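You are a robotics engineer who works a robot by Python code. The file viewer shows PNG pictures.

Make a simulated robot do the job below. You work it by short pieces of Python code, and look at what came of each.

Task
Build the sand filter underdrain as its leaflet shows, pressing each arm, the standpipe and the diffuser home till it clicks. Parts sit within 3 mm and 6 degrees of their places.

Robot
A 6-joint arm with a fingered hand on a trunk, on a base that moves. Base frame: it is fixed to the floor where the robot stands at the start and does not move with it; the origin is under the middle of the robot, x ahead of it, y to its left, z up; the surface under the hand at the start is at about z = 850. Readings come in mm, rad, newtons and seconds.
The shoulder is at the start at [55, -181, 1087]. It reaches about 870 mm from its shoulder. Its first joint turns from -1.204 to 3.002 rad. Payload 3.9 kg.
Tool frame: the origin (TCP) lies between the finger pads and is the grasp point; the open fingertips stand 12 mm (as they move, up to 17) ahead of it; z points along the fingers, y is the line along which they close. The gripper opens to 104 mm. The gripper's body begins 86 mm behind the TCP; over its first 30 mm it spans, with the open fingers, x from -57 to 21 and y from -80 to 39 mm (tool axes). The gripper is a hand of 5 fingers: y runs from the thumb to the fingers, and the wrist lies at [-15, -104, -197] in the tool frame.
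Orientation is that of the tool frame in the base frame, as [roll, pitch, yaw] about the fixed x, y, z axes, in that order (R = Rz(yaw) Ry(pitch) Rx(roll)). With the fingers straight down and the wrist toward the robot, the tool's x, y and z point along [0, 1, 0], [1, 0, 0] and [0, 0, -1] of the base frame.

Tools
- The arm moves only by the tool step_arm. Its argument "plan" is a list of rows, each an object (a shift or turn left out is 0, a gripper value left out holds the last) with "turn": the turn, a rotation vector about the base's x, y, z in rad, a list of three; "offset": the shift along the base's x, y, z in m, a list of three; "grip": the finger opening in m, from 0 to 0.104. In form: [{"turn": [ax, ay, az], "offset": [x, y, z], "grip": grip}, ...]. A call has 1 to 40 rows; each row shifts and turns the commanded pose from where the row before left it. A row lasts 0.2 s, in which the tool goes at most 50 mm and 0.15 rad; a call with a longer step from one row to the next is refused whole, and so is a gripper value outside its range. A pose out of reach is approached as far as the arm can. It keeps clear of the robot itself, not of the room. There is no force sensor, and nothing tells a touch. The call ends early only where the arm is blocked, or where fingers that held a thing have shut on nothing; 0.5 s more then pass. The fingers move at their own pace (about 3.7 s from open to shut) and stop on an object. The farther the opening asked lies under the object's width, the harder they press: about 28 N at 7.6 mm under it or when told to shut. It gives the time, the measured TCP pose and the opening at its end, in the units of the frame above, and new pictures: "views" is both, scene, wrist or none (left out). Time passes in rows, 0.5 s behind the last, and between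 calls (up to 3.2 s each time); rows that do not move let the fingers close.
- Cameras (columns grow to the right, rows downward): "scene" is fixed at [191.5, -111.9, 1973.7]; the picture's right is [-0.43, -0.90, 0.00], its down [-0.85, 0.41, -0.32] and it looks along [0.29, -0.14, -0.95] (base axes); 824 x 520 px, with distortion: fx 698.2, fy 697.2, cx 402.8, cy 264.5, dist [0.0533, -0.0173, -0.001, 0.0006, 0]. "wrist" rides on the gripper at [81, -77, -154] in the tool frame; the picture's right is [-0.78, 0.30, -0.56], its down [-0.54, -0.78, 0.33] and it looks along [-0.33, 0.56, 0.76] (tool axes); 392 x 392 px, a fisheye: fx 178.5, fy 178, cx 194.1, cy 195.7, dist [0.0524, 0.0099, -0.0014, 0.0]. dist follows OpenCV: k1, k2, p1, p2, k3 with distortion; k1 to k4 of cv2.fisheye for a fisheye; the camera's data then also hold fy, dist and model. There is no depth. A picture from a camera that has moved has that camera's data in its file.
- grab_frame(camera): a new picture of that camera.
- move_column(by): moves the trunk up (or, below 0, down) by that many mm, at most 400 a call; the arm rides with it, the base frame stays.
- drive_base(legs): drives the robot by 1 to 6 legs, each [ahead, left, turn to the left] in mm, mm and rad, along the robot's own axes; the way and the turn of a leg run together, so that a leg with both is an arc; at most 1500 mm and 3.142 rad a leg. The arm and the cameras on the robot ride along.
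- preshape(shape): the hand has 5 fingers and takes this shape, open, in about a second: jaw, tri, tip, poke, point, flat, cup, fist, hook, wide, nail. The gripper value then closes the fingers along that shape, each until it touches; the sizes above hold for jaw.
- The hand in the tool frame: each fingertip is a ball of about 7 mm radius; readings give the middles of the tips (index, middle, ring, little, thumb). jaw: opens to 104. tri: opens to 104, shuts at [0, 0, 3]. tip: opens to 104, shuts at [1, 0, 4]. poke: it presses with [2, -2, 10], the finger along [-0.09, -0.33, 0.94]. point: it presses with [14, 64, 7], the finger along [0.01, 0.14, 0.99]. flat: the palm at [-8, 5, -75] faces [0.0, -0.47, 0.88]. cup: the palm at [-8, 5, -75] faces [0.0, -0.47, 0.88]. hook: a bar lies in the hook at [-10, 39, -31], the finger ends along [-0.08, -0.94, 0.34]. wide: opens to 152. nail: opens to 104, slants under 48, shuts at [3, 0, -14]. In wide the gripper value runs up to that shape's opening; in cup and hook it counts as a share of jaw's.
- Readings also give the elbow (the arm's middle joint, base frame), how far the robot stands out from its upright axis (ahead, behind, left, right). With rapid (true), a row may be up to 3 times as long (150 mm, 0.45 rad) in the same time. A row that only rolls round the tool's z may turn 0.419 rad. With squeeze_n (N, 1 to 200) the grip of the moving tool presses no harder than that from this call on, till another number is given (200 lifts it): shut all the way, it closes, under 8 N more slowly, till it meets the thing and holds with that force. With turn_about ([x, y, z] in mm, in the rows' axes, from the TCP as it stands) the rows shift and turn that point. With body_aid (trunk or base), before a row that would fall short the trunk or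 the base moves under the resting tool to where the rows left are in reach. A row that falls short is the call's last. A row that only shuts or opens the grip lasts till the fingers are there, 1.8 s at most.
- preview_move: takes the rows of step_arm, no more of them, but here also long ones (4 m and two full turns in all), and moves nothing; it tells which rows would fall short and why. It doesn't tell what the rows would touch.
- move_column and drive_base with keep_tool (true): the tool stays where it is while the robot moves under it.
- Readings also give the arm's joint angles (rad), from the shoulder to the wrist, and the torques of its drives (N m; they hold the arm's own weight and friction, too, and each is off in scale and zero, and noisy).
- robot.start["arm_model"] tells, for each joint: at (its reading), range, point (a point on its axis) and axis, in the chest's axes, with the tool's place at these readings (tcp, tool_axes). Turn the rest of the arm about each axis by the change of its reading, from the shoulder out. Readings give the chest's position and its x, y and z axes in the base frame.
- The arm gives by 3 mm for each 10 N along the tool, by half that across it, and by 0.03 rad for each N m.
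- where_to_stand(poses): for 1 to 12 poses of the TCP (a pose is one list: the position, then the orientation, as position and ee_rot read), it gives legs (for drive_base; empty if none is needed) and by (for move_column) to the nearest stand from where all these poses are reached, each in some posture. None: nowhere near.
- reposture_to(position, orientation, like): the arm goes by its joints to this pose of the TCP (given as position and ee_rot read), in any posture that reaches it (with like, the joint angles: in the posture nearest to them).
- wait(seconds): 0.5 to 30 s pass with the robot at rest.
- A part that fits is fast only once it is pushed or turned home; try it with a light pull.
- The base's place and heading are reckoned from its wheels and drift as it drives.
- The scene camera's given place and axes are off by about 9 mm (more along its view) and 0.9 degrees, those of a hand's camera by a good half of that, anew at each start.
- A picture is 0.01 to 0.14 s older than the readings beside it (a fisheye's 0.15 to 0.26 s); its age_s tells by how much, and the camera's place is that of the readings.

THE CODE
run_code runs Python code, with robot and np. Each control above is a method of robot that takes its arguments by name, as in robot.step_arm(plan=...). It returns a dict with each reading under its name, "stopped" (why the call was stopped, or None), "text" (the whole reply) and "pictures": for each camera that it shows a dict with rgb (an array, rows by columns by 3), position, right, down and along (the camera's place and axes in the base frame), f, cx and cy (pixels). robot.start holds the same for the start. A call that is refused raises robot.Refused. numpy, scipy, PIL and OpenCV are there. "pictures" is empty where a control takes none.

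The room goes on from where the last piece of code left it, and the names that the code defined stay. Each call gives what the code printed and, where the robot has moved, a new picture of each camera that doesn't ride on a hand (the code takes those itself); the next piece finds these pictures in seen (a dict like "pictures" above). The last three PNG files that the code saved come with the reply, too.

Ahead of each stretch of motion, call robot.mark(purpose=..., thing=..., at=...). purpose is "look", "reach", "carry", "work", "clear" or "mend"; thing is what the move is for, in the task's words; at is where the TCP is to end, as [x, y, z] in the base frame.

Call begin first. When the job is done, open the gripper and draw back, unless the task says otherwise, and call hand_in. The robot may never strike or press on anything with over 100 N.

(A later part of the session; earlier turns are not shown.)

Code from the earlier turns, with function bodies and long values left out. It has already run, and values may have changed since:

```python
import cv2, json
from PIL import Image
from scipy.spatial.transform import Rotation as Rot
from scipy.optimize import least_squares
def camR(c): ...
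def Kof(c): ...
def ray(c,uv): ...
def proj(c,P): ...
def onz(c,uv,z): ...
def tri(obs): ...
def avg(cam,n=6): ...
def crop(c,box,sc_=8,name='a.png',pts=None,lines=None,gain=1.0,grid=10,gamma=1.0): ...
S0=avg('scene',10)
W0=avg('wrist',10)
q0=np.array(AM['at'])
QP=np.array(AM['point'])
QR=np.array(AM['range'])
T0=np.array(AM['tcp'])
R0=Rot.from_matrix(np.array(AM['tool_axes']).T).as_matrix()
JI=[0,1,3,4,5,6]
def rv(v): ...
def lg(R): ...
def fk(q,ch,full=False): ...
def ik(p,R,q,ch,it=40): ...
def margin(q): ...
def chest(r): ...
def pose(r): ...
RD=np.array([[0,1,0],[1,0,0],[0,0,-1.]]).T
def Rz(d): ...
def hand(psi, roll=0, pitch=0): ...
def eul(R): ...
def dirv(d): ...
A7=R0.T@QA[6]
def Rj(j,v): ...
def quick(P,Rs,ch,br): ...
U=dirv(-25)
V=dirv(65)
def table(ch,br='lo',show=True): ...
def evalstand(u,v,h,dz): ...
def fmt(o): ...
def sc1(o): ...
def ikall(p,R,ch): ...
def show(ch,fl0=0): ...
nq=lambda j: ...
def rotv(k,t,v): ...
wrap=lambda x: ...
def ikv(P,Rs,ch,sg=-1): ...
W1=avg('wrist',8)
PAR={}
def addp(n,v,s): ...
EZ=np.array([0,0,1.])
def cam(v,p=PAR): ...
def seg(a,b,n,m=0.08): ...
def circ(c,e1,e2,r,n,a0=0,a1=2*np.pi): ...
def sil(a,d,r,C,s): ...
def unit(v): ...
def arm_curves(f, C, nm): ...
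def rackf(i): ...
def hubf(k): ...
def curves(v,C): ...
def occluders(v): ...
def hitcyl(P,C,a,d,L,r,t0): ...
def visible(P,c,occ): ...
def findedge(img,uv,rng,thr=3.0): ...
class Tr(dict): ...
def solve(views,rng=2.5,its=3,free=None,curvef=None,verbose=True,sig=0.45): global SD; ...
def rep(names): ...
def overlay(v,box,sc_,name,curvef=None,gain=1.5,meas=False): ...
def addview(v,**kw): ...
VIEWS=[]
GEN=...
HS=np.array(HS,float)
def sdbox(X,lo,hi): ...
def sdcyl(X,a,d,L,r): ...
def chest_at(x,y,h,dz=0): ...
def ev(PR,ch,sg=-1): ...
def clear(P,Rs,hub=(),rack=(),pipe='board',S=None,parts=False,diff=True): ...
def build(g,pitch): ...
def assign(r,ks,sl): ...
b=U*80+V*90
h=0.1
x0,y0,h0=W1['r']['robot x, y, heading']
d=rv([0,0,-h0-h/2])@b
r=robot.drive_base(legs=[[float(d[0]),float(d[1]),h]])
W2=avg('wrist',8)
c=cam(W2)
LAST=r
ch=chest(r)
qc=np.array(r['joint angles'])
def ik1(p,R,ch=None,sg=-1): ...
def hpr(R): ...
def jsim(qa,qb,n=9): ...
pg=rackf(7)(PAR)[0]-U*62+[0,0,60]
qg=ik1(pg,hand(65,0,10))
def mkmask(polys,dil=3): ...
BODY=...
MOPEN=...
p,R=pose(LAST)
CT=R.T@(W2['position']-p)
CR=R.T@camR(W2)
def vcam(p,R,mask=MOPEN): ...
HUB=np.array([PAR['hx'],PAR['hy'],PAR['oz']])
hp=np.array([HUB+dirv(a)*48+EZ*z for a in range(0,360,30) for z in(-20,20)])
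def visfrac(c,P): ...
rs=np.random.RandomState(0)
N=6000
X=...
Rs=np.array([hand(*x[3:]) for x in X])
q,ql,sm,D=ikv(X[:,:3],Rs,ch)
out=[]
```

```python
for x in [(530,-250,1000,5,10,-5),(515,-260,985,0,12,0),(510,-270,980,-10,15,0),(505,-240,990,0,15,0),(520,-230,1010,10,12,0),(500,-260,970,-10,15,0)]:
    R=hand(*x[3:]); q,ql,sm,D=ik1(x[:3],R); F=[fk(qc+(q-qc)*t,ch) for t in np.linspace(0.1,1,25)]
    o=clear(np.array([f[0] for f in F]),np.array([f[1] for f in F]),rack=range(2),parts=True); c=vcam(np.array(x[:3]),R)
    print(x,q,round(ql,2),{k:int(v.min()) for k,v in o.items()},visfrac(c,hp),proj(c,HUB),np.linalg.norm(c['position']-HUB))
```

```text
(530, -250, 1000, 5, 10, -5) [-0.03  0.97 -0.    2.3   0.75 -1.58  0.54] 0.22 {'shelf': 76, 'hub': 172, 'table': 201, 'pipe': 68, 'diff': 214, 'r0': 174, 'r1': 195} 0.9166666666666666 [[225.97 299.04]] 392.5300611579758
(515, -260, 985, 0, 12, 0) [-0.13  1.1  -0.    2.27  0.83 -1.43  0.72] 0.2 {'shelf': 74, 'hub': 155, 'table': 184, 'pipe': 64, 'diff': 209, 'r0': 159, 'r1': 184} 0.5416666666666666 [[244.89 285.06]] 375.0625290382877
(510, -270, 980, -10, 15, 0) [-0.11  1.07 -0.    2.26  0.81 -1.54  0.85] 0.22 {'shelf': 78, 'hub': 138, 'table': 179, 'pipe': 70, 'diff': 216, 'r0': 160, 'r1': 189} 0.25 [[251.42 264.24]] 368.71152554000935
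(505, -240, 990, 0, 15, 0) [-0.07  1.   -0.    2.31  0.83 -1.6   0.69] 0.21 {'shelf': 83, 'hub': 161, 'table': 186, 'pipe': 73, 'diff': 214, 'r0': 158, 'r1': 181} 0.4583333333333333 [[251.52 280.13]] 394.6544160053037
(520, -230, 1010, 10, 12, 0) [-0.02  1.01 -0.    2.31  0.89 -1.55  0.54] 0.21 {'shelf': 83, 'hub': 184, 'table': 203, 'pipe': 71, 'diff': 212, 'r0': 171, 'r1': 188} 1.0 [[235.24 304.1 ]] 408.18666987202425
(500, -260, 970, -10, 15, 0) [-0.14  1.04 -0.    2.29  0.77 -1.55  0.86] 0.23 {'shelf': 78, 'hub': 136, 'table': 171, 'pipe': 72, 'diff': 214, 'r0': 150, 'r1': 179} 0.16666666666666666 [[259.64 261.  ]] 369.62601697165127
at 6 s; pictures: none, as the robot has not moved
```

```python
def cl(p): return [float(x) for x in p]
x=(528,-270,1000,12,12,-8); R=hand(*x[3:]); q,ql,sm,D=ik1(x[:3],R); F=[fk(qc+(q-qc)*t,ch) for t in np.linspace(0.1,1,25)]
o=clear(np.array([f[0] for f in F]),np.array([f[1] for f in F]),rack=range(2),parts=True); o={k:int(v.min()) for k,v in o.items()}
print(q,ql,o,visfrac(vcam(np.array(x[:3]),R),hp))
assert ql>0.05 and min(o.values())>55
r=robot.reposture_to(position=cl(x[:3]),orientation=cl(eul(R)),like=cl(q)); LAST=r; print(r['text'])
W3=avg('wrist',8); W3['r']=r; addview(W3,mask=MOPEN)
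for rng in(6,4,2.5,2): solve(VIEWS,rng,2)
rep(GEN+' g0x g0y g0a')
overlay(W3,(0,0,392,392),3,'a.png'); crop(W3,(0,0,392,392),3,'b.png',gain=1.4,grid=50);
```

```text
[-0.05  1.05 -0.    2.26  0.82 -1.52  0.41] 0.23270606934024265 {'shelf': 74, 'hub': 166, 'table': 198, 'pipe': 66, 'diff': 219, 'r0': 175, 'r1': 200} 0.8333333333333334
time_s: 10.0
position: [527.5, -269.4, 999.5]
ee_rot: [-2.928, 0.14, 1.813]
grip_width: 103.4
shape: jaw
fingertips: [[5.8, 58.3, 3.3], [-10.4, 59.2, 4.5], [-28.1, 59.3, 1.3], [-43.1, 56.4, -18.9], [0.2, -59.3, 1.3]]
joint angles: [0.012, 0.632, 0.0, 2.183, 0.503, -1.67, 0.155]
joint torques: [7.24, 7.46, -0.26, 5.21, -1.09, 0.46, -0.02]
elbow: [187.7, -324.6, 1080.7]
trunk travel left (down, up): [-450.0, 8.0]
robot x, y, heading: [107.0, 46.7, 0.101]
stands out: [470.0, 299.0, 295.0, 456.0]
chest position: [78.8, 39.9, 1345.4]
chest axes: [[0.9949, 0.101, -0.0005], [-0.101, 0.9949, 0.0032], [0.0008, -0.0031, 1.0]]
6 1023:0.14 826:0.30 1052:0.25 983:0.25 809:0.22
4 1038:0.13 808:0.20 1050:0.24 983:0.23 819:0.16
2.5 1043:0.12 805:0.20 1029:0.22 983:0.19 820:0.16
2 1053:0.12 802:0.20 1026:0.22 978:0.18 815:0.16
st0 -0.44±3.21; st1 -4.66±3.33; st2 3.83±4.07; sr0 -0.0043±0.0021; sr1 0.0039±0.0021; sr2 -0.0041±0.0041; wt0 0.34±2.50; wt1 -3.15±2.50; wt2 6.21±3.61; wr0 -0.0002±0.0028; wr1 -0.0065±0.0016; wr2 -0.0039±0.0033; sbias -0.18±0.06; wbias -0.29±0.05; hx 489.21±3.28; hy -454.25±2.65; pa -24.45±0.30; ha -24.65±0.44; ps 84.40±0.34; pz 853.75±3.17; ap 45.06±0.16; hz1 919.57±3.11; hz0 880.64±3.14; oz 899.88±3.12; or 6.41±0.28; cz 943.78±3.11; cri 19.90±0.20; bx 645.72±3.07; by -46.62±3.02; ba -24.57±0.25; bu 169.84±0.51; bv 244.72±0.66; bz 848.58±3.22; az 870.03±3.08; aL 109.18±0.33; aR 12.21±0.09; sL 15.89±0.22; sR 6.91±0.09; px 644.50±3.12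; py -266.03±2.84; pz1 1040.17±3.12; pR 19.60±0.14; pri 12.14±0.19; dx 693.83±3.29; dy -156.83±3.00; dz1 900.94±3.47; dR 28.94±0.32; g0x -2.99±1.45; g0y -1.25±1.44; g0a 0.0031±0.0018
at 10 s; pictures: scene, a.png, b.png
```

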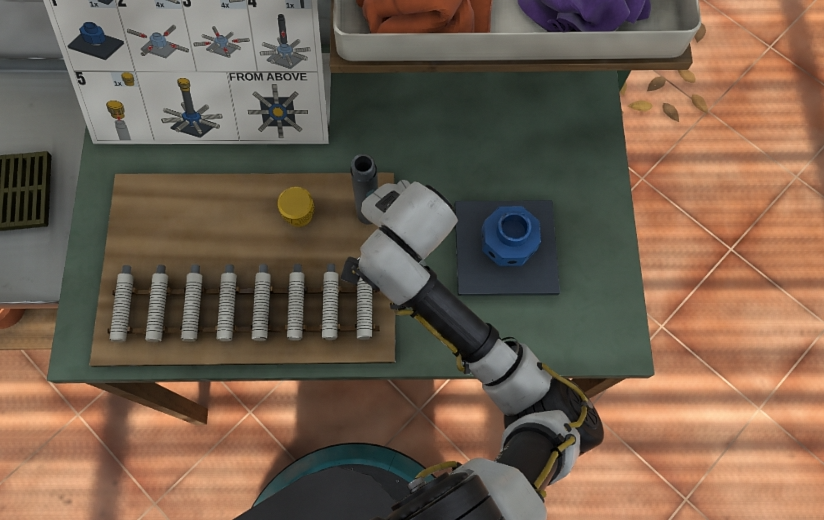

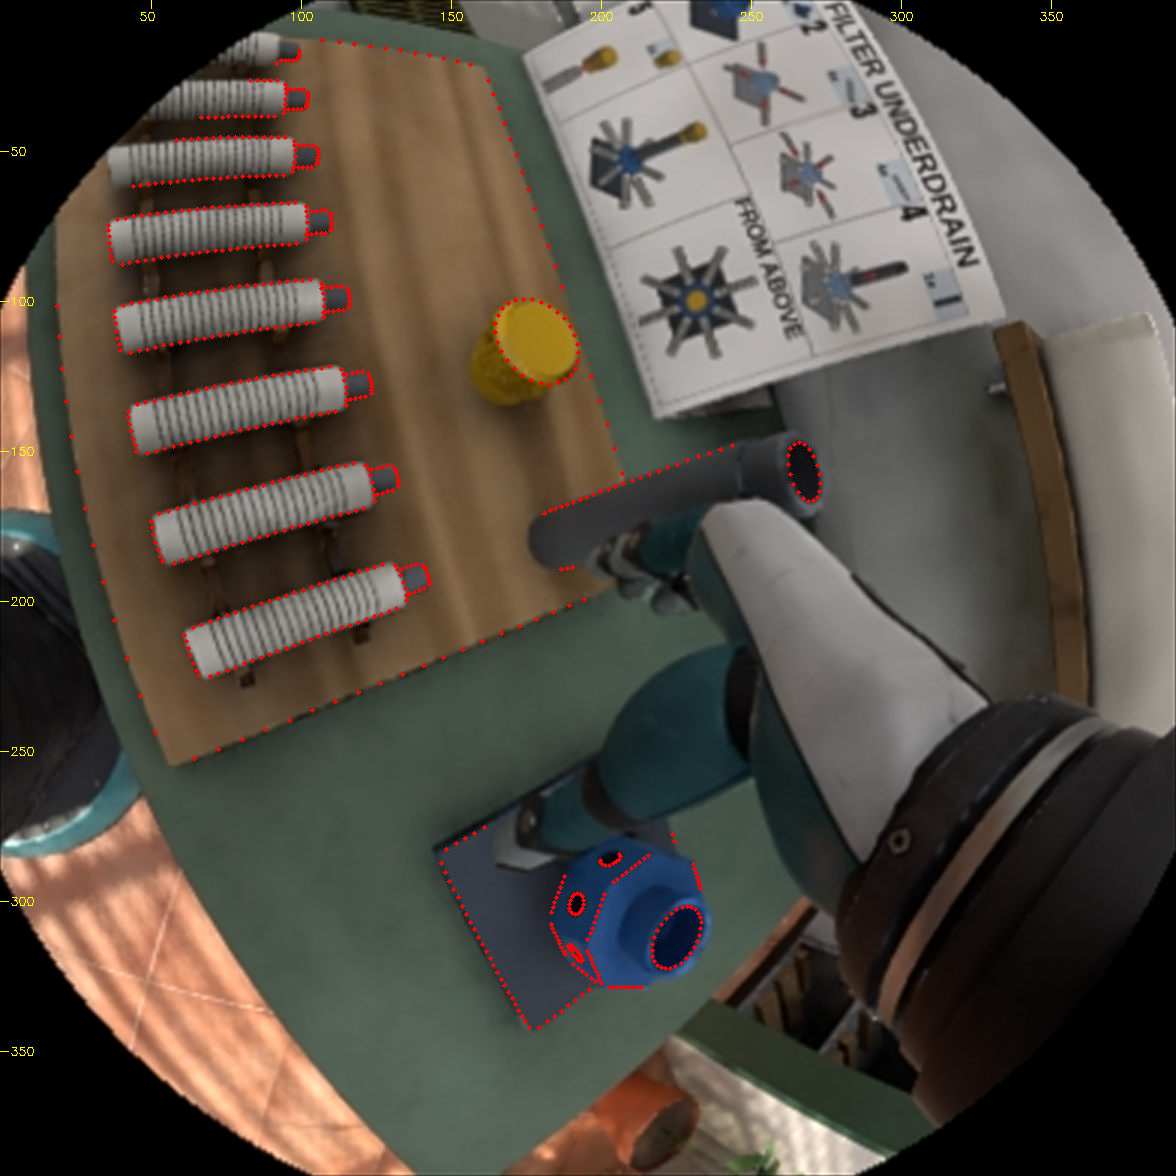

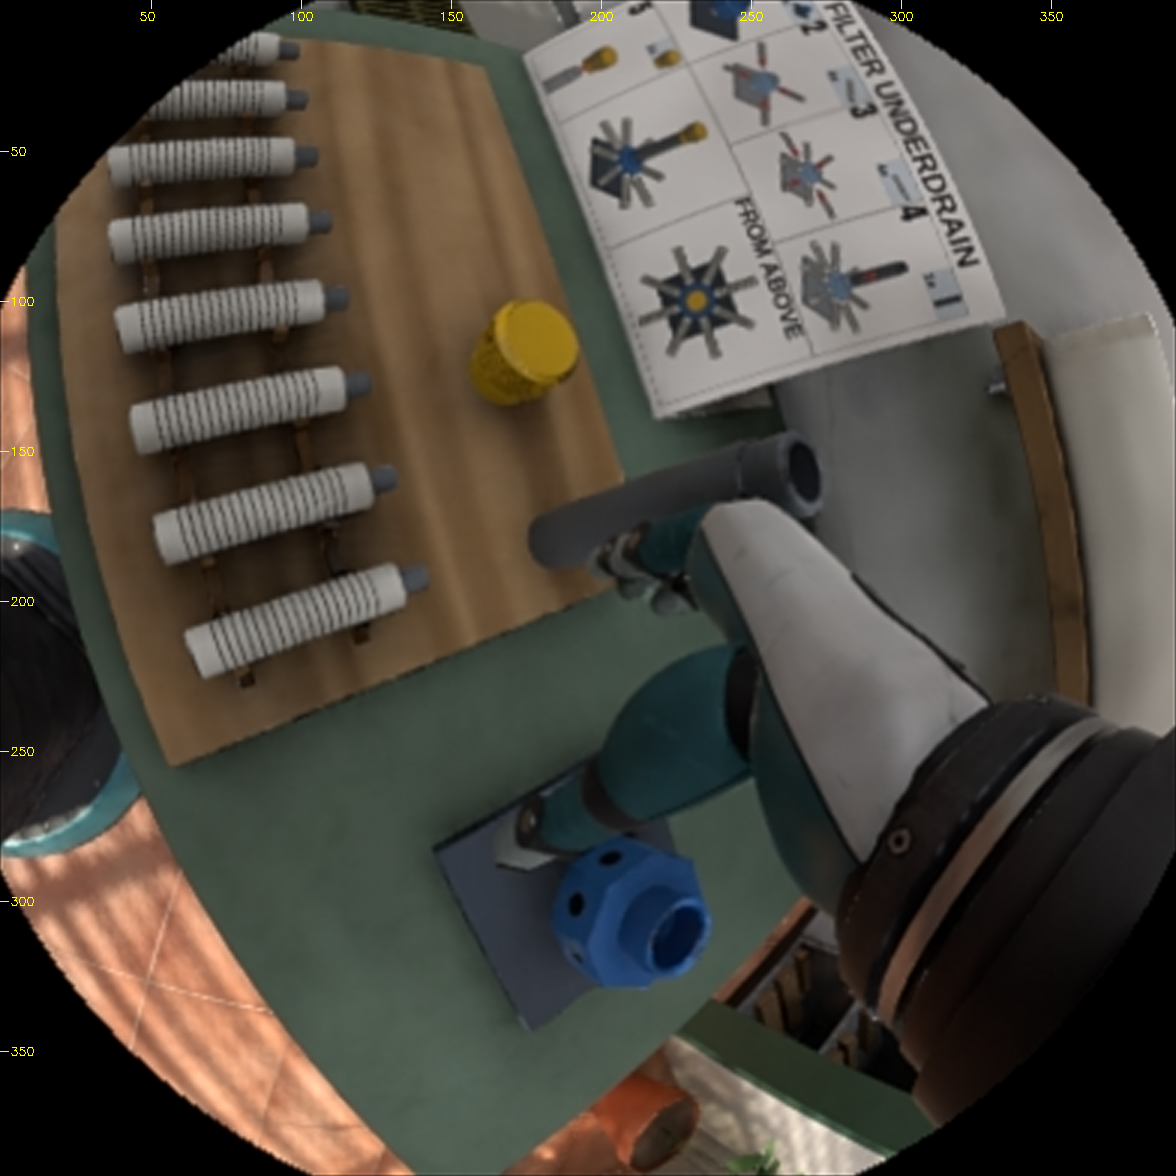

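```python
READS=[robot.start,W1['r'],W2['r'],W3['r']]
for rr in READS:
    p,R,ax,pt=fk(np.array(rr['joint angles']),chest(rr),True); pm,Rm=pose(rr); print(p-pm,lg(R@Rm.T)*1000,pt[2]-rr['elbow'],ik1(pm,Rm,chest(rr),1 if rr['joint angles'][1]>1.6 else -1))
print(ik1(*fk(np.array(rr['joint angles']),chest(rr)),chest(rr)))
crop(W3,(165,265,250,345),12,'a.png',gain=2.0)
crop(W3,(45,140,155,240),11,'b.png',gain=1.5,gamma=0.7)
crop(W3,(145,85,290,200),9,'c.png',gain=1.5,gamma=0.8);
```

```text
[-1.4   5.61  3.01] [-5.03 -1.11  0.69] [-0.98 -3.44 -0.62] (array([ 1.03,  1.85, -0.  ,  1.54,  1.85, -1.79, -0.02]), np.float64(0.014042258332830343), np.float64(0.24340376388805057), np.float64(541.1169469730619))
[-0.87  5.55  4.07] [-4.13 -1.67 -1.48] [-0.89 -3.27 -0.12] (array([ 0.61,  1.95, -0.  ,  1.5 ,  1.95, -1.56, -0.06]), np.float64(0.06945050124762736), np.float64(0.3357508354127123), np.float64(548.3121560207861))
[-1.65  4.87  3.58] [-4.84 -0.98  0.58] [ 0.49 -2.66  2.88] (array([ 0.62,  1.94, -0.  ,  1.51,  1.95, -1.57, -0.06]), np.float64(0.06875035910594565), np.float64(0.33458393184324275), np.float64(547.0813903906533))
[-1.38  3.77  2.07] [-2.56  1.66 -1.59] [ 0.41  1.36 -0.51] (array([-0.05,  1.05, -0.  ,  2.26,  0.82, -1.52,  0.4 ]), np.float64(0.23260740644867972), np.float64(0.6076790107477995), np.float64(380.8660947155455))
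(array([-0.04,  1.04, -0.  ,  2.28,  0.81, -1.55,  0.41]), np.float64(0.23733716247846415), np.float64(0.6214084285590145), np.float64(377.6522117719878))
at 10 s; pictures: a.png, b.png, c.png
```

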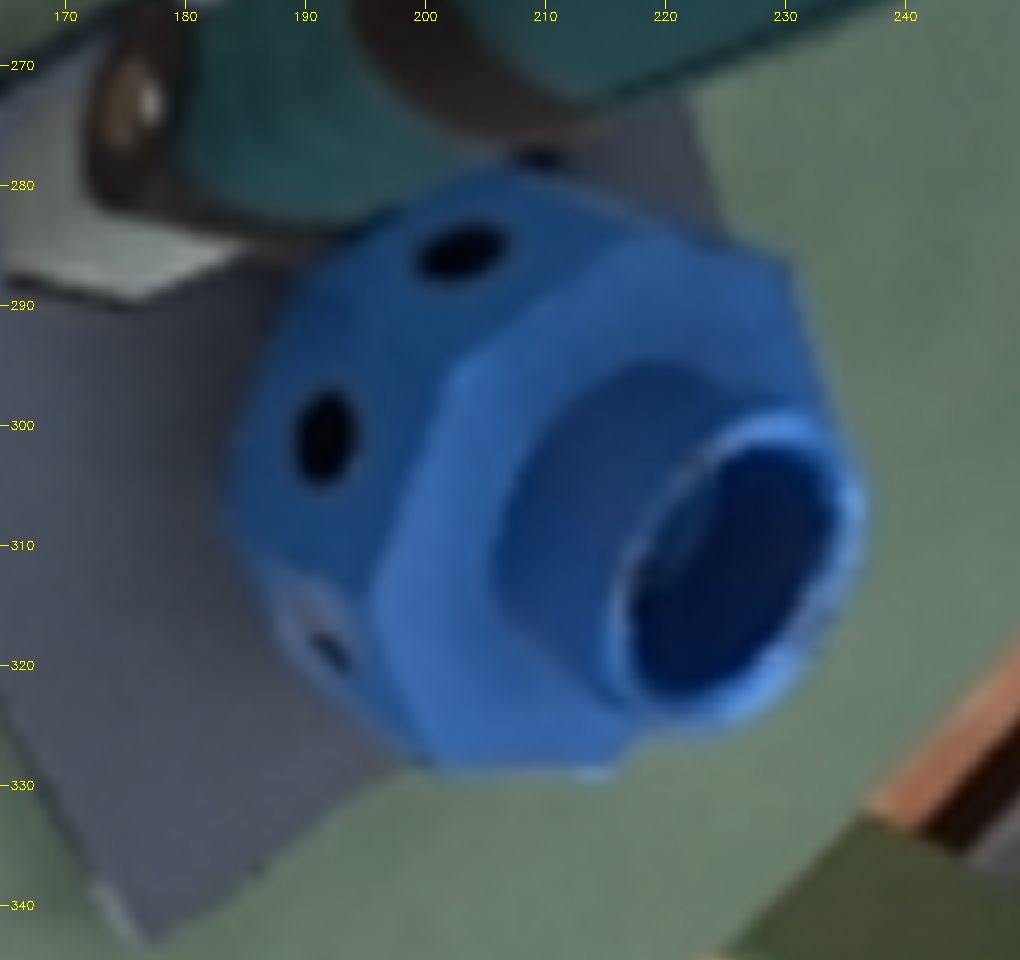

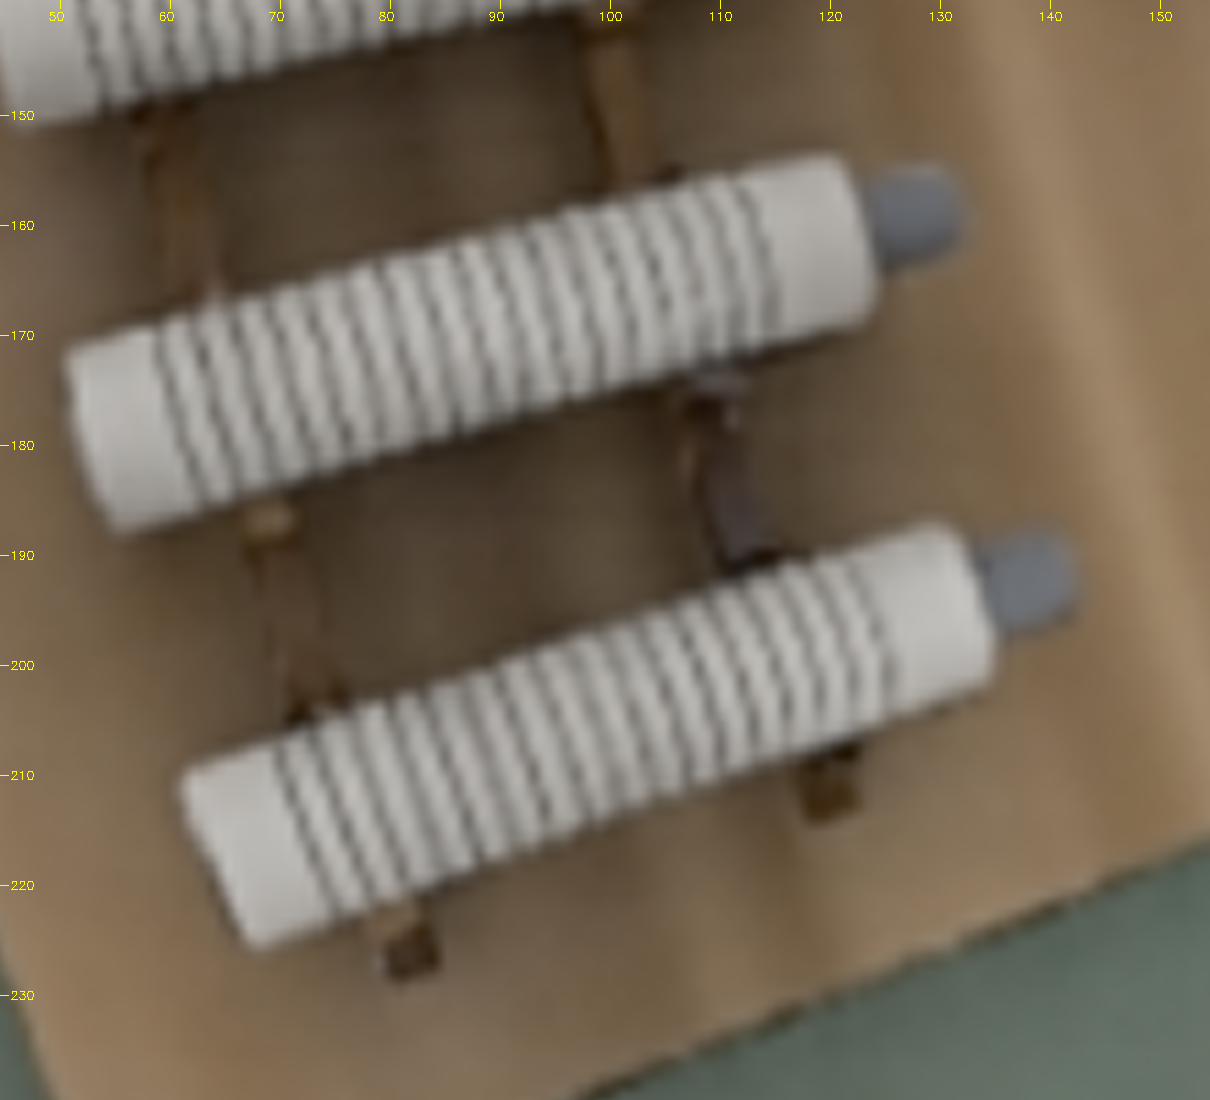

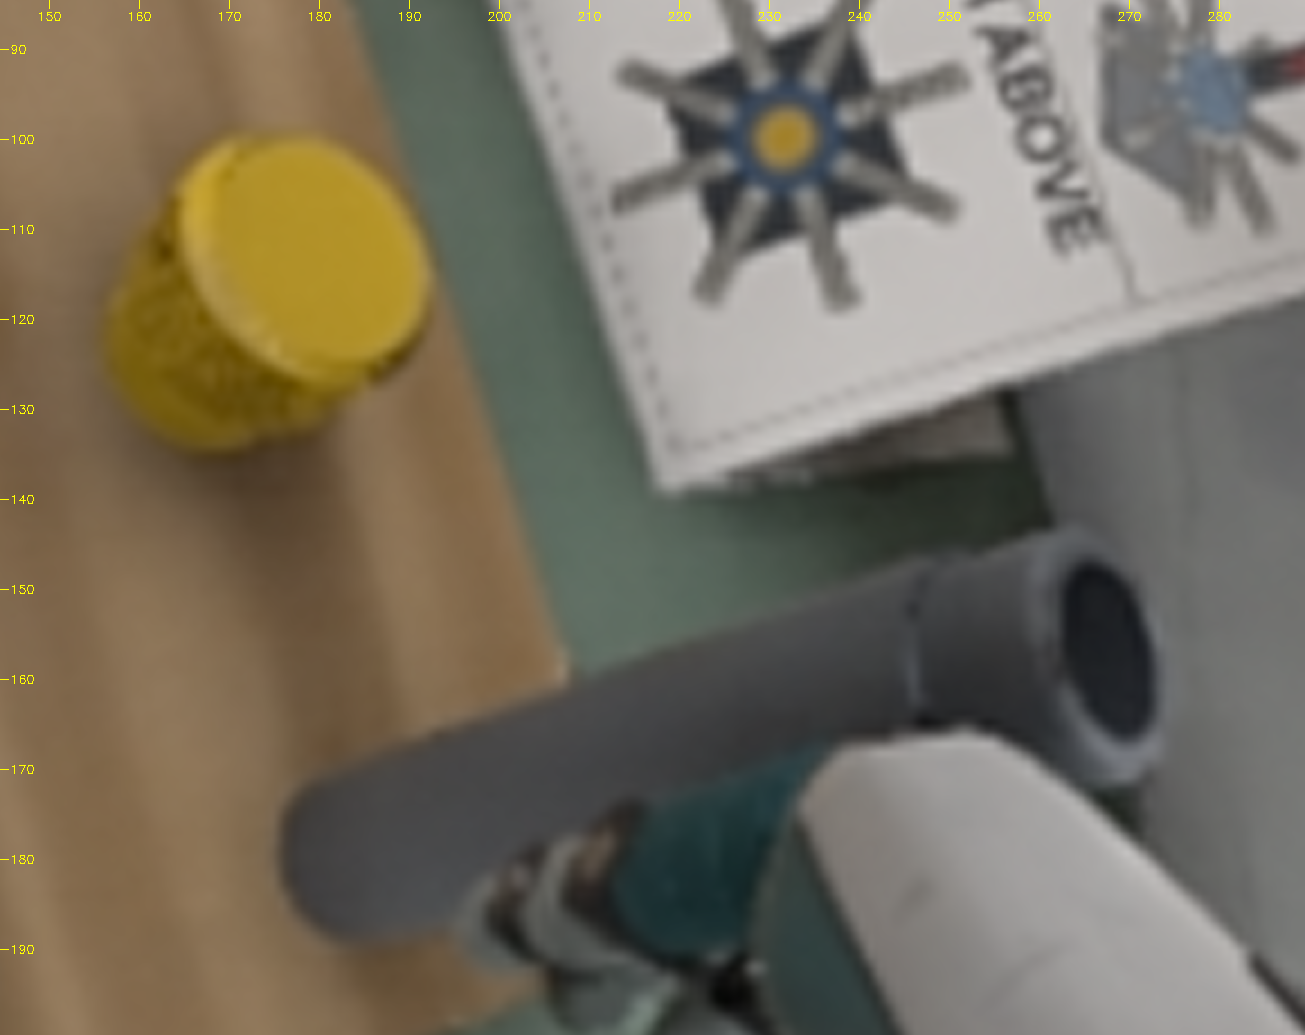

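```python
FP=QP[4]+nq(4)*((QP[5]-QP[4])@nq(4)); FT=R0.T@(FP-T0)+np.array([4.5,-1,-3]); A6T=R0.T@nq(5); P7T=R0.T@(QP[6]-T0)+np.array([4.5,-1,-3]); A7=unit(A7)
g4=np.linspace(0.1,2.8,200); dd=np.linalg.norm(rotv(nq(3),g4-q0[3],FP-QP[3])+QP[3]-QP[1],axis=1); i0=int(np.argmax(dd)); DMAX=dd.max(); print(FT,DMAX)
def _pos(P,Rs,q7,ch,sg):
    a6=np.einsum('nij,nj->ni',Rs,rotv(A7,-(q7-q0[6]),A6T)); Fw=P+np.einsum('nij,nj->ni',Rs,rotv(A7,-(q7-q0[6]),FT-P7T)+P7T)
    W=(Fw-ch[0])@ch[1]-QP[1]; D=np.linalg.norm(W,axis=1)
    q4=np.interp(D,dd[i0:][::-1],g4[i0:][::-1]); d4=q4-q0[3]
    a=rotv(nq(3),d4,FP-QP[3])+QP[3]-QP[1]; k=nq(1); n=nq(0); ap=a-np.outer(a@k,k)
    A_=ap@n; B_=np.cross(k,ap)@n; C_=W@n-(n@k)*(a@k); r=np.hypot(A_,B_)
    sm=np.where(C_>r,-(C_-r)/100,np.arccos(np.clip(C_/r,-1,1)))
    d2=wrap(np.arctan2(B_,A_)+sg*np.maximum(sm,0)); b=rotv(k,d2,a); bp=b-np.outer(b@n,n); wp=W-np.outer(W@n,n)
    d1=np.arctan2(np.cross(bp,wp)@n,(bp*wp).sum(1))
    un=lambda v:rotv(nq(3),-d4,rotv(k,-d2,rotv(n,-d1,v@ch[1])))
    a6l=un(a6)
    return a6l@nq(4),(d1,d2,q4,sm,D,a6l,un,Fw)
G7=np.linspace(-np.pi,np.pi,25)
def ikv(P,Rs,ch,sg=-1,fl=0,full=False):
    N=len(P); M=len(G7)
    e=_pos(np.repeat(P,M,0),np.repeat(Rs,M,0),np.tile(G7,N),ch,sg); f=e[0].reshape(N,M)
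    s6=(np.cross(nq(4),e[1][6](np.repeat(Rs@A7,M,0)))*e[1][5]).sum(1).reshape(N,M); smg=e[1][3].reshape(N,M)
    want=(s6>0) if fl else (s6<0)
    cr=(f[:,:-1]*f[:,1:]<=0)&(want[:,:-1]|want[:,1:])
    i=(cr*(10+np.minimum(smg[:,:-1],smg[:,1:]))).argmax(1); has=cr.any(1); I=np.arange(N)
    a,b,fa,fb=G7[i],G7[i+1],f[I,i],f[I,i+1]
    for _ in range(3):
        c=np.clip(a-fa*(b-a)/np.where(abs(fb-fa)<1e-12,1e-12,fb-fa),a,b); fc,ex=_pos(P,Rs,c,ch,sg); m=fc*fa>0
        a,fa,b,fb=np.where(m,c,a),np.where(m,fc,fa),np.where(m,b,c),np.where(m,fb,fc)
    d1,d2,q4,sm,D,a6l,un,Fw=ex; k5=nq(4)
    d5=np.arctan2(np.cross(nq(5),a6l)@k5,a6l@nq(5)); a7=un(Rs@A7); q6=np.arctan2((np.cross(k5,a7)*a6l).sum(1),a7@k5)
    q=np.c_[q0[0]+d1,q0[1]+d2,0*d1,q4,wrap(q0[4]+d5),q6,c]
    m=np.minimum(q-QR[:,0],QR[:,1]-q)[:,JI].min(1); slope=abs(f[I,i+1]-f[I,i])/(G7[1]-G7[0])
    qual=np.min([m,(sm-0.15)*0.6,(DMAX-3-D)/150,(slope-0.15),np.where(has,1,-1)],0)
    return (q,qual,sm,D,Fw) if full else (q,qual,sm,D)
for rr in READS: print(np.array(rr['joint angles']),ik1(*pose(rr),chest(rr),1 if rr['joint angles'][1]>1.6 else -1))
ch=chest(LAST); U=dirv(PAR['pa']); V=dirv(PAR['pa']+90); HUB=np.array([PAR['hx'],PAR['hy'],PAR['oz']])
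def fclear(Fw,**kw): return clear(Fw,np.array([np.eye(3)]*len(Fw)),S=np.array([[0,0,0,44.]]),parts=True,**kw)
for pitch in (0,10):
    P=np.array([rackf(i)(PAR)[0]-U*62 for i in range(8)]); print('rack B pitch',pitch,ikv(P,np.array([hand(65,0,pitch)]*8),ch)[1],ikv(P+[0,0,50],np.array([hand(65,0,pitch)]*8),ch)[1])
    P=np.array([rackf(i)(PAR)[0]-U*42 for i in range(8)]); print('rack A pitch',pitch,ikv(P,np.array([hand(-115,0,pitch)]*8),ch)[1],ikv(P+[0,0,40],np.array([hand(-115,0,pitch)]*8),ch)[1])
rolls=(-30,-20,-10,0,10,20,30,40)
for g,gd,o_ in (('B',62,90),('A',42,-90)):
  for pitch in (0,10):
    for k in range(8):
        Rs=np.array([hand(-25+o_+45*k,r_,pitch) for r_ in rolls]); 
        print(g,pitch,k,np.minimum(*[ikv(np.array([HUB-dirv(-25+45*k)*(45+gd+e)]*8),Rs,ch)[1] for e in(0,22)]),ikv(np.array([HUB-dirv(-25+45*k)*(45+gd)]*8),Rs,ch)[0][4])
```

```text
[  51.24 -105.07 -200.63] 636.7240408507042
[ 1.04  1.86  0.    1.56  1.86 -1.79 -0.01] (array([ 1.02,  1.87, -0.  ,  1.55,  1.87, -1.78, -0.01]), np.float64(0.08957918466158829), np.float64(0.29929864110264714), np.float64(494.32394318579884))
[ 0.61  1.98  0.    1.51  1.98 -1.56 -0.05] (array([ 0.61,  1.97, -0.  ,  1.5 ,  1.98, -1.56, -0.06]), np.float64(0.15253775895588131), np.float64(0.4042295982598022), np.float64(503.98168364371816))
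[ 0.62  1.97  0.    1.52  1.97 -1.56 -0.05] (array([ 0.62,  1.97, -0.  ,  1.51,  1.98, -1.56, -0.05]), np.float64(0.15162487047950113), np.float64(0.40270811746583524), np.float64(502.5347852622106))
[ 0.01  0.63  0.    2.18  0.5  -1.67  0.15] (array([ 0.01,  0.63, -0.  ,  2.19,  0.51, -1.67,  0.16]), np.float64(0.3273541880946884), np.float64(0.9371008404316474), np.float64(345.438136316271))
rack B pitch 0 [ 0.49  0.56  0.47  0.36  0.22  0.12  0.04 -0.01] [ 0.4   0.43  0.35  0.31  0.2   0.09  0.01 -0.05]
rack A pitch 0 [ 0.03  0.04  0.06  0.04 -0.01 -0.14 -0.41 -0.69] [-0.07 -0.04 -0.02 -0.   -0.03 -0.07 -0.32 -0.6 ]
rack B pitch 10 [0.49 0.46 0.38 0.36 0.3  0.19 0.11 0.06] [0.42 0.4  0.28 0.24 0.26 0.17 0.09 0.03]
rack A pitch 10 [ 0.16  0.13  0.05 -0.01 -0.05 -0.09 -0.32 -0.61] [ 0.08  0.1   0.02 -0.04 -0.08 -0.11 -0.22 -0.51]
B 0 0 [-0.01 -0.23 -0.24 -0.37 -0.42 -0.38 -0.28 -0.12] [-0.8   1.57 -0.    1.88  1.85 -0.49 -1.08]
B 0 1 [-0.47 -0.22 -0.02  0.11 -0.1  -0.28 -0.38 -0.4 ] [-0.44  1.38 -0.    1.44  1.89 -1.33 -2.12]
B 0 2 [-0.99 -0.74 -0.48 -0.21 -0.12  0.05  0.07 -0.2 ] [ 0.4   0.87 -0.    0.87  0.8  -1.96 -3.12]
B 0 3 [-0.86 -0.68 -0.49 -0.31 -0.15  0.02  0.2   0.24] [ 0.88  0.65 -0.    0.28  0.05 -1.6   2.29]
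B 0 4 [-0.21 -0.1  -0.02  0.03  0.07  0.09  0.06 -0.05] [ 0.58  0.56 -0.    0.86  0.   -1.61  1.75]
B 0 5 [0.54 0.63 0.62 0.55 0.48 0.43 0.37 0.16] [ 0.26  0.54 -0.    1.4   0.08 -1.53  1.22]
B 0 6 [0.26 0.37 0.47 0.44 0.43 0.44 0.33 0.2 ] [-0.13  0.71 -0.    1.85  0.39 -1.3   0.74]
B 0 7 [ 0.01 -0.14 -0.19 -1.   -0.17  0.15  0.32  0.18] [-0.96  1.57 -0.    1.98  0.49 -0.33  0.9 ]
B 10 0 [ 0.14  0.05 -0.1  -0.21 -0.27 -0.24 -0.15  0.17] [-0.7   1.57 -0.    1.71  2.13 -0.78 -1.25]
B 10 1 [-0.53 -0.28 -0.12  0.07  0.09 -0.1  -0.21 -0.25] [-0.15  1.16 -0.    1.38  1.56 -1.68 -1.95]
B 10 2 [-0.9  -0.66 -0.4  -0.13 -0.06  0.19  0.14 -0.14] [ 0.38  0.82 -0.    0.94  0.65 -1.98 -3.  ]
B 10 3 [-0.69 -0.5  -0.32 -0.13  0.04  0.23  0.26  0.16] [ 0.55  0.66 -0.    0.8   0.14 -1.75  2.5 ]
B 10 4 [-0.03  0.05  0.14  0.22  0.28  0.32  0.31  0.26] [ 0.39  0.6  -0.    1.12  0.05 -1.57  1.93]
B 10 5 [0.65 0.62 0.58 0.53 0.48 0.44 0.42 0.35] [ 0.12  0.62 -0.    1.53  0.2  -1.39  1.39]
B 10 6 [0.13 0.21 0.37 0.34 0.33 0.35 0.39 0.3 ] [-0.24  0.86 -0.    1.86  0.59 -1.08  0.89]
B 10 7 [ 0.02 -0.12 -0.19 -1.   -0.17  0.11  0.27  0.23] [-0.86  1.57 -0.    1.95  1.18 -0.29  0.36]
A 0 0 [ 0.01 -0.03 -0.05 -0.02  0.18 -0.2  -0.33 -0.4 ] [-0.34  0.9  -0.    1.96  0.52 -1.83  2.38]
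A 0 1 [ 0.44  0.32 -0.16 -0.29 -0.36 -0.38 -0.34 -0.22] [-1.01  1.57 -0.    1.93  0.49 -0.91  2.35]
A 0 2 [-0.09 -0.17 -0.22 -0.23 -0.24 -0.12  0.15  0.27] [-1.01  1.57 -0.    1.6   0.51 -0.3   1.53]
A 0 3 [ 0.08  0.12  0.1   0.12  0.18  0.26  0.15 -0.06] [-0.04  1.12 -0.    1.24  1.44 -1.   -0.66]
A 0 4 [-0.66 -0.51 -0.37 -0.23 -0.1   0.05  0.12  0.13] [ 0.61  0.82 -0.    0.73  1.11 -1.56 -1.62]
A 0 5 [-0.94 -0.72 -0.49 -0.25  0.03  0.18  0.23  0.28] [ 0.69  0.66 -0.    0.77  0.86 -1.87 -2.22]
A 0 6 [-0.62 -0.37 -0.11 -0.22 -0.17 -0.05  0.1   0.27] [ 0.42  0.58 -0.    1.26  0.73 -2.16 -2.7 ]
A 0 7 [-0.35 -0.39 -0.4  -0.36 -0.25 -0.11 -0.06 -0.12] [ 0.1   0.59 -0.    1.68  0.49 -2.22  2.91]
A 10 0 [ 0.12  0.09  0.07  0.11  0.24 -0.26 -0.38 -0.45] [-0.49  0.95 -0.    2.05  0.42 -1.69  2.58]
A 10 1 [ 0.36  0.21 -0.23 -0.35 -0.42 -0.45 -0.43 -0.34] [-1.14  1.57 -0.    1.9   0.21 -0.76  2.69]
A 10 2 [ 0.05 -0.14 -0.2  -1.   -1.   -0.11  0.13  0.23] [-1.09  1.57 -0.    1.42  0.15  0.04  2.01]
A 10 3 [-0.16 -0.07  0.06  0.11  0.09 -0.06 -0.15 -0.27] [ 0.23  1.03 -0.    0.95  1.45 -1.24 -0.8 ]
A 10 4 [-0.86 -0.72 -0.58 -0.45 -0.34 -0.25 -0.18 -0.15] [ 0.99  0.78 -0.    0.19  0.83 -1.62 -1.79]
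A 10 5 [-1.05 -0.85 -0.62 -0.4  -0.17  0.09  0.14  0.19] [ 1.04  0.57  0.    0.19  0.5  -1.77 -2.33]
A 10 6 [-0.61 -0.37 -0.11 -0.22 -0.2  -0.12 -0.01  0.14] [ 0.47  0.48 -0.    1.2   0.47 -2.2  -2.69]
A 10 7 [-0.32 -0.34 -0.34 -0.31 -0.23 -0.12  0.03  0.17] [ 0.07  0.5  -0.    1.72  0.24 -2.2   2.92]
at 10 s; pictures: none, as the robot has not moved
```

```python
S1=avg('scene',6); c=cam(S1); p,R=pose(LAST)
X=p+HS[:,:3]@R.T; Fw=ikv(p[None],R[None],ch,full=True)[4][0]; X=np.vstack([X,Fw,LAST['elbow']]); rad=list(HS[:,3])+[44,55]
L=[]
for x,r_ in zip(X,rad):
    d=unit(x-c['position']); e1=unit(np.cross(d,EZ)); L.append(proj(c,circ(x,e1,np.cross(d,e1),r_,30)))
a=crop(S1,(320,150,520,380),5,None,lines=L,gain=1.4,grid=20); b=crop(S1,(320,150,520,380),5,None,gain=1.4,grid=20)
Image.fromarray(np.hstack([a,b])).save('a.png')
for nm,a,b in [('thumbIP',(745.5,275),(175.5,274)),('idxPIP',(699,199),(210.5,179.5)),('idxDIP',(688.5,200.5),(201.5,183.5))]:
    X,e=tri([(cam(S0),a),(cam(W0),b)]); p0,R_=pose(robot.start); print(nm,R_.T@(X-rv([0,0,PAR['g0a']])@p0-[PAR['g0x'],PAR['g0y'],0]),np.ravel(e))
```

```text
thumbIP [  2.02 -47.92   7.55] [-0.01  0.02  0.03 -0.01]
idxPIP [ 15.33  49.6  -21.16] [-0.21  0.15  0.25  0.05]
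idxDIP [12.79 58.17  2.71] [-0.13  0.11  0.16  0.02]
at 10 s; pictures: a.png
```

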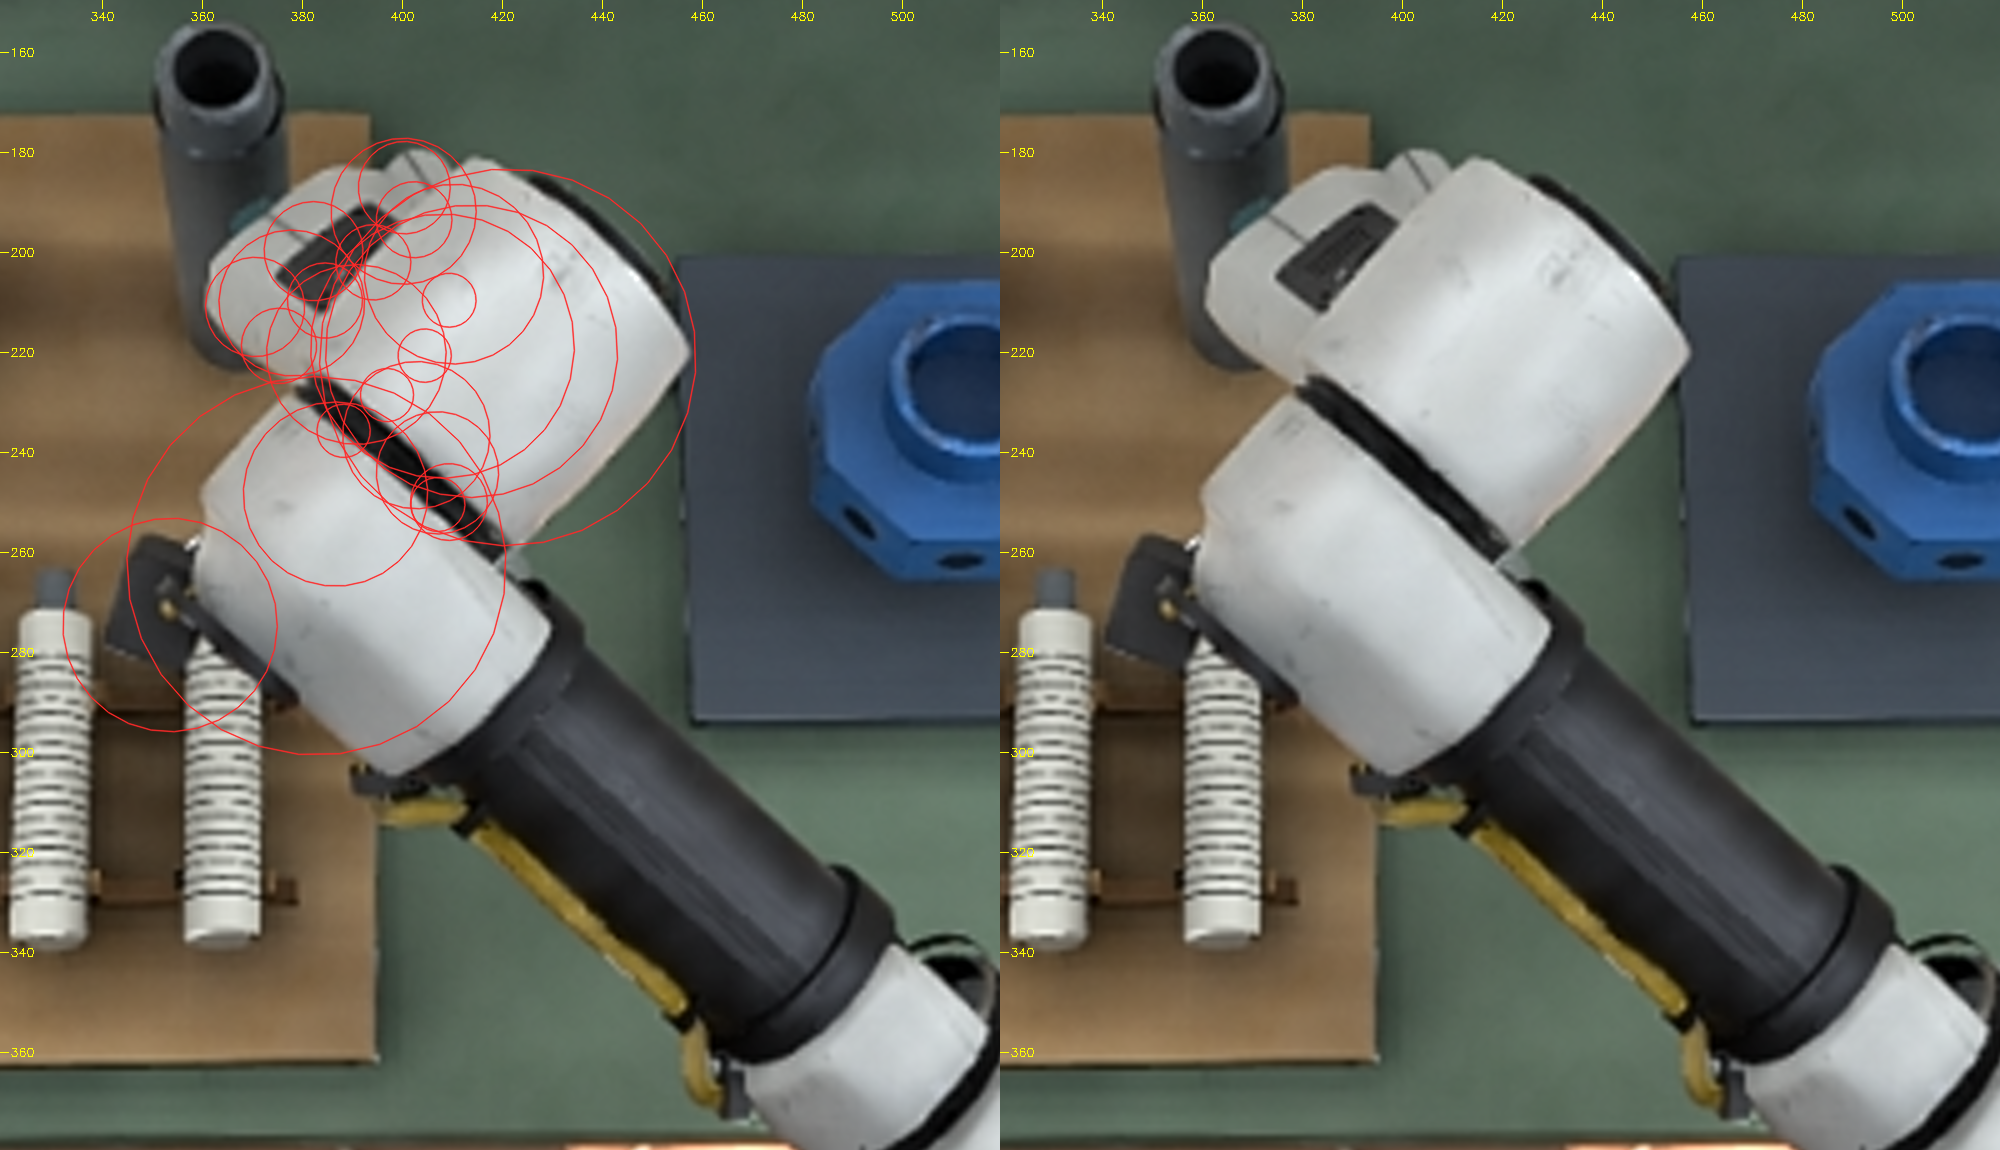

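```python
from scipy.interpolate import BSpline
HS[0,3]=22
def hands(A): return Rot.from_euler('z',A[:,:1],degrees=True).as_matrix()@RD@Rot.from_euler('XY',A[:,1:3],degrees=True).as_matrix()
def ang(R,near=0):
    e=Rot.from_matrix(RD.T@R).as_euler('ZXY',degrees=True); psi=-e[0]; psi=near+(psi-near+180)%360-180
    return np.array([psi,e[1],e[2]])
assert np.allclose(ang(hand(30,10,5)),[30,10,5]) and np.allclose(hands(np.array([[30,10,5.]]))[0],hand(30,10,5))
STATE=dict(hub=[],rack=list(range(8)),pipe='board',diff='board')
def evalpath(X,held=None,skip=(),S=None,sg=-1,fl=0):
    Rs=hands(X[:,3:]); q,ql,sm,D,Fw=ikv(X[:,:3],Rs,chest(LAST),sg,fl,full=True)
    kw=dict(hub=STATE['hub'],rack=STATE['rack'],pipe=STATE['pipe'],diff=STATE['diff']=='board')
    o=clear(X[:,:3],Rs,parts=True,S=S,**kw); of=fclear(Fw,pipe=STATE['pipe'])
    for k in('shelf','pipe'):
        if k in o: o[k]=np.minimum(o[k],of[k])
    if held is not None:
        for k,v in clear(X[:,:3],Rs,parts=True,S=held,**kw).items(): o['H'+k]=v
    return q,ql,{k:v for k,v in o.items() if k not in skip}
def plan(S_,E_,lift=(0,0,0),app=(0,0,0),held=None,skip=(),init=None,nm=3,want=22,verbose=True,S=None,sg=-1,fl=0):
    S_=np.array(S_,float); E_=np.array(E_,float); pad=lambda v:np.r_[v,np.zeros(6-len(v))]
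    pre=[S_]+([S_+pad(lift)*0.6,S_+pad(lift)] if np.any(lift) else []); post=([E_+pad(app),E_+pad(app)*0.6] if np.any(app) else [])+[E_]
    M0=np.linspace(pre[-1],post[0],nm+2)[1:-1] if init is None else np.array(init,float); n=len(pre)+len(post)+len(M0)
    kn=np.r_[0,0,0,np.linspace(0,1,n-2),1,1,1]; t=np.linspace(0,1,48); B=BSpline(kn,np.eye(n),3)(t); Wt=np.array([1,1,1,3,3,3.])
    _,qe,oe=evalpath(np.array([S_,E_]),held,skip,S,sg,fl)
    def res(m):
        C=np.vstack([pre,m.reshape(-1,6),post]); X=B@C; q,ql,o=evalpath(X,held,skip,S,sg,fl); Cw=C*Wt
        d0=np.linalg.norm(X[:,:3]-S_[:3],axis=1); d1=np.linalg.norm(X[:,:3]-E_[:3],axis=1)
        r=[np.diff(Cw,1,0).ravel()*0.08,np.diff(Cw,2,0).ravel()*0.08,np.maximum(np.minimum(0.13,np.minimum(qe[0]-0.02+d0*0.0005,qe[1]-0.02+d1*0.0005))-ql,0)*200,np.maximum(abs(np.diff(q,axis=0)).max(1)-0.25,0)*20]
        for k,v in o.items():
            w=want*(1.7 if k[-4:] in('pipe','helf') else 1); r.append(np.maximum(np.minimum(w,np.minimum(oe[k][0]+0.3*d0,oe[k][1]+0.3*d1))-v,0)*1.5)
        return np.concatenate(r)
    s=least_squares(res,M0.ravel(),x_scale=np.tile(20/Wt,len(M0)),diff_step=None,max_nfev=30,ftol=1e-3)
    X=BSpline(kn,np.vstack([pre,s.x.reshape(-1,6),post]),3)(np.linspace(0,1,240))
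    if verbose: report(X,held,skip,S,sg,fl)
    return X
def report(X,held=None,skip=(),S=None,sg=-1,fl=0):
    q,ql,o=evalpath(X,held,skip,S,sg,fl); global REP
    REP=dict(q=ql.min(),jump=abs(np.diff(q,axis=0)).max(),cl={k:int(v.min()) for k,v in o.items()})
    print('path: qual %.2f (at %.2f) jump %.2f len %.0f zmax %.0f'%(ql.min(),ql.argmin()/len(X),REP['jump'],np.linalg.norm(np.diff(X[:,:3],axis=0),axis=1).sum(),X[:,2].max()),{k:v for k,v in REP['cl'].items() if v<45})
CMD=[np.array(x[:3],float),hand(*x[3:])] if False else [np.array([528,-270,1000.]),hand(12,12,-8)]
def cur(near=0): return np.r_[CMD[0],ang(CMD[1],near)]
def rows_from(P,Rs,grip=None):
    rows=[]; p,R=CMD
    for i,(a,b) in enumerate(zip(P,Rs)):
        row={'offset':cl((a-p)/1000),'turn':cl(lg(b@R.T))}; p,R=a,b
        g=grip[i] if isinstance(grip,(list,np.ndarray)) else grip
        if g is not None: row['grip']=float(g)/1000
        rows.append(row)
    return rows
def timed(X,vmax=42,wmax=0.135,v0=0.3,v1=0.22,sg=-1,fl=0):
    Rs=hands(X[:,3:]); q=ikv(X[:,:3],Rs,chest(LAST),sg,fl)[0]
    d=np.max([np.linalg.norm(np.diff(X[:,:3],axis=0),axis=1)/vmax,Rot.from_matrix(Rs[1:]@Rs[:-1].transpose(0,2,1)).magnitude()/wmax,np.minimum(abs(np.diff(q,axis=0)).max(1),0.2)/0.2],0)+1e-9
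    s=np.r_[0,np.cumsum(d)]; sm=(s[1:]+s[:-1])/2; v=np.minimum(1,np.minimum(np.sqrt(v0**2+0.5*sm),np.sqrt(v1**2+0.35*(s[-1]-sm))))
    T=np.r_[0,np.cumsum(d/v)]; n=max(1,int(np.ceil(T[-1]))); tt=np.linspace(0,T[-1],n+1)[1:]
    return np.array([np.interp(tt,T,X[:,j]) for j in range(6)]).T
def send(P,Rs,grip=None,quiet=False,**kw):
    global LAST
    for i in range(0,len(P),40):
        g=grip[i:i+40] if isinstance(grip,(list,np.ndarray)) else grip
        r=robot.step_arm(plan=rows_from(P[i:i+40],Rs[i:i+40],g),**kw); LAST=r; CMD[:]=[np.array(P[i:i+40][-1]),np.array(Rs[i:i+40][-1])]; READS.append(r)
        p,R=pose(r); r['cmd']=(CMD[0].copy(),CMD[1].copy())
        extra=[l for l in r['text'].split('\n') if l.split(':')[0] not in robot.start]
        if not quiet or r['stopped']: print('t %.1f'%r['time_s'],len(P),'rows; pos',p,'err',p-CMD[0],'mrad',lg(R@CMD[1].T)*1000,'grip',r['grip_width'],r['stopped'] or '',extra or '')
        if r['stopped']: raise RuntimeError(r['text'])
    return r
def go(X,grip=None,sg=-1,fl=0,kw={},**k):
    Y=timed(X,sg=sg,fl=fl,**k); return send(Y[:,:3],hands(Y[:,3:]),grip,**kw)
def prev(X,**k):
    Y=timed(X,**k); Y=Y[np.unique(np.linspace(0,len(Y)-1,40).round().astype(int))]; t=robot.preview_move(plan=rows_from(Y[:,:3],hands(Y[:,3:])))['text']; print('preview:',t[:400]); return t
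a,d=rackf(7)(PAR); E=np.r_[a-d*62+EZ*42,PAR['aa7']+90,0,12]
X=plan(cur(),E,app=(0,0,15)); print(timed(X)[::3]); prev(X);
```

```text
path: qual 0.04 (at 0.82) jump 0.02 len 476 zmax 1000 {'pipe': 35, 'r6': 33, 'r7': 21}
[[ 527.78 -253.01  997.19   13.83   11.07   -7.18]
 [ 533.31 -150.78  980.29   25.23    6.06   -2.23]
 [ 561.98  -34.61  961.16   39.35    2.34    3.42]
 [ 606.75   76.71  942.73   53.64    0.53    8.55]
 [ 642.27  155.57  927.63   63.65    0.04   11.55]]
preview: would fall short: row 7, 8, 9, 10, 11, 12, 13, 14 (row 7: the arm would meet the robot's body; short by 4.0 mm and 0.0 rad; another posture of the arm reaches the last pose; with body_aid the robot looks for a place from which the rows are in reach)
fingertips at the last pose, as now bent (base frame): [[666.0, 224.0, 910.0], [682.0, 218.0, 906.0], [698.0, 211.0, 906.0], [714.0, 201.0, 922.0], [6
at 10 s; pictures: scene
```

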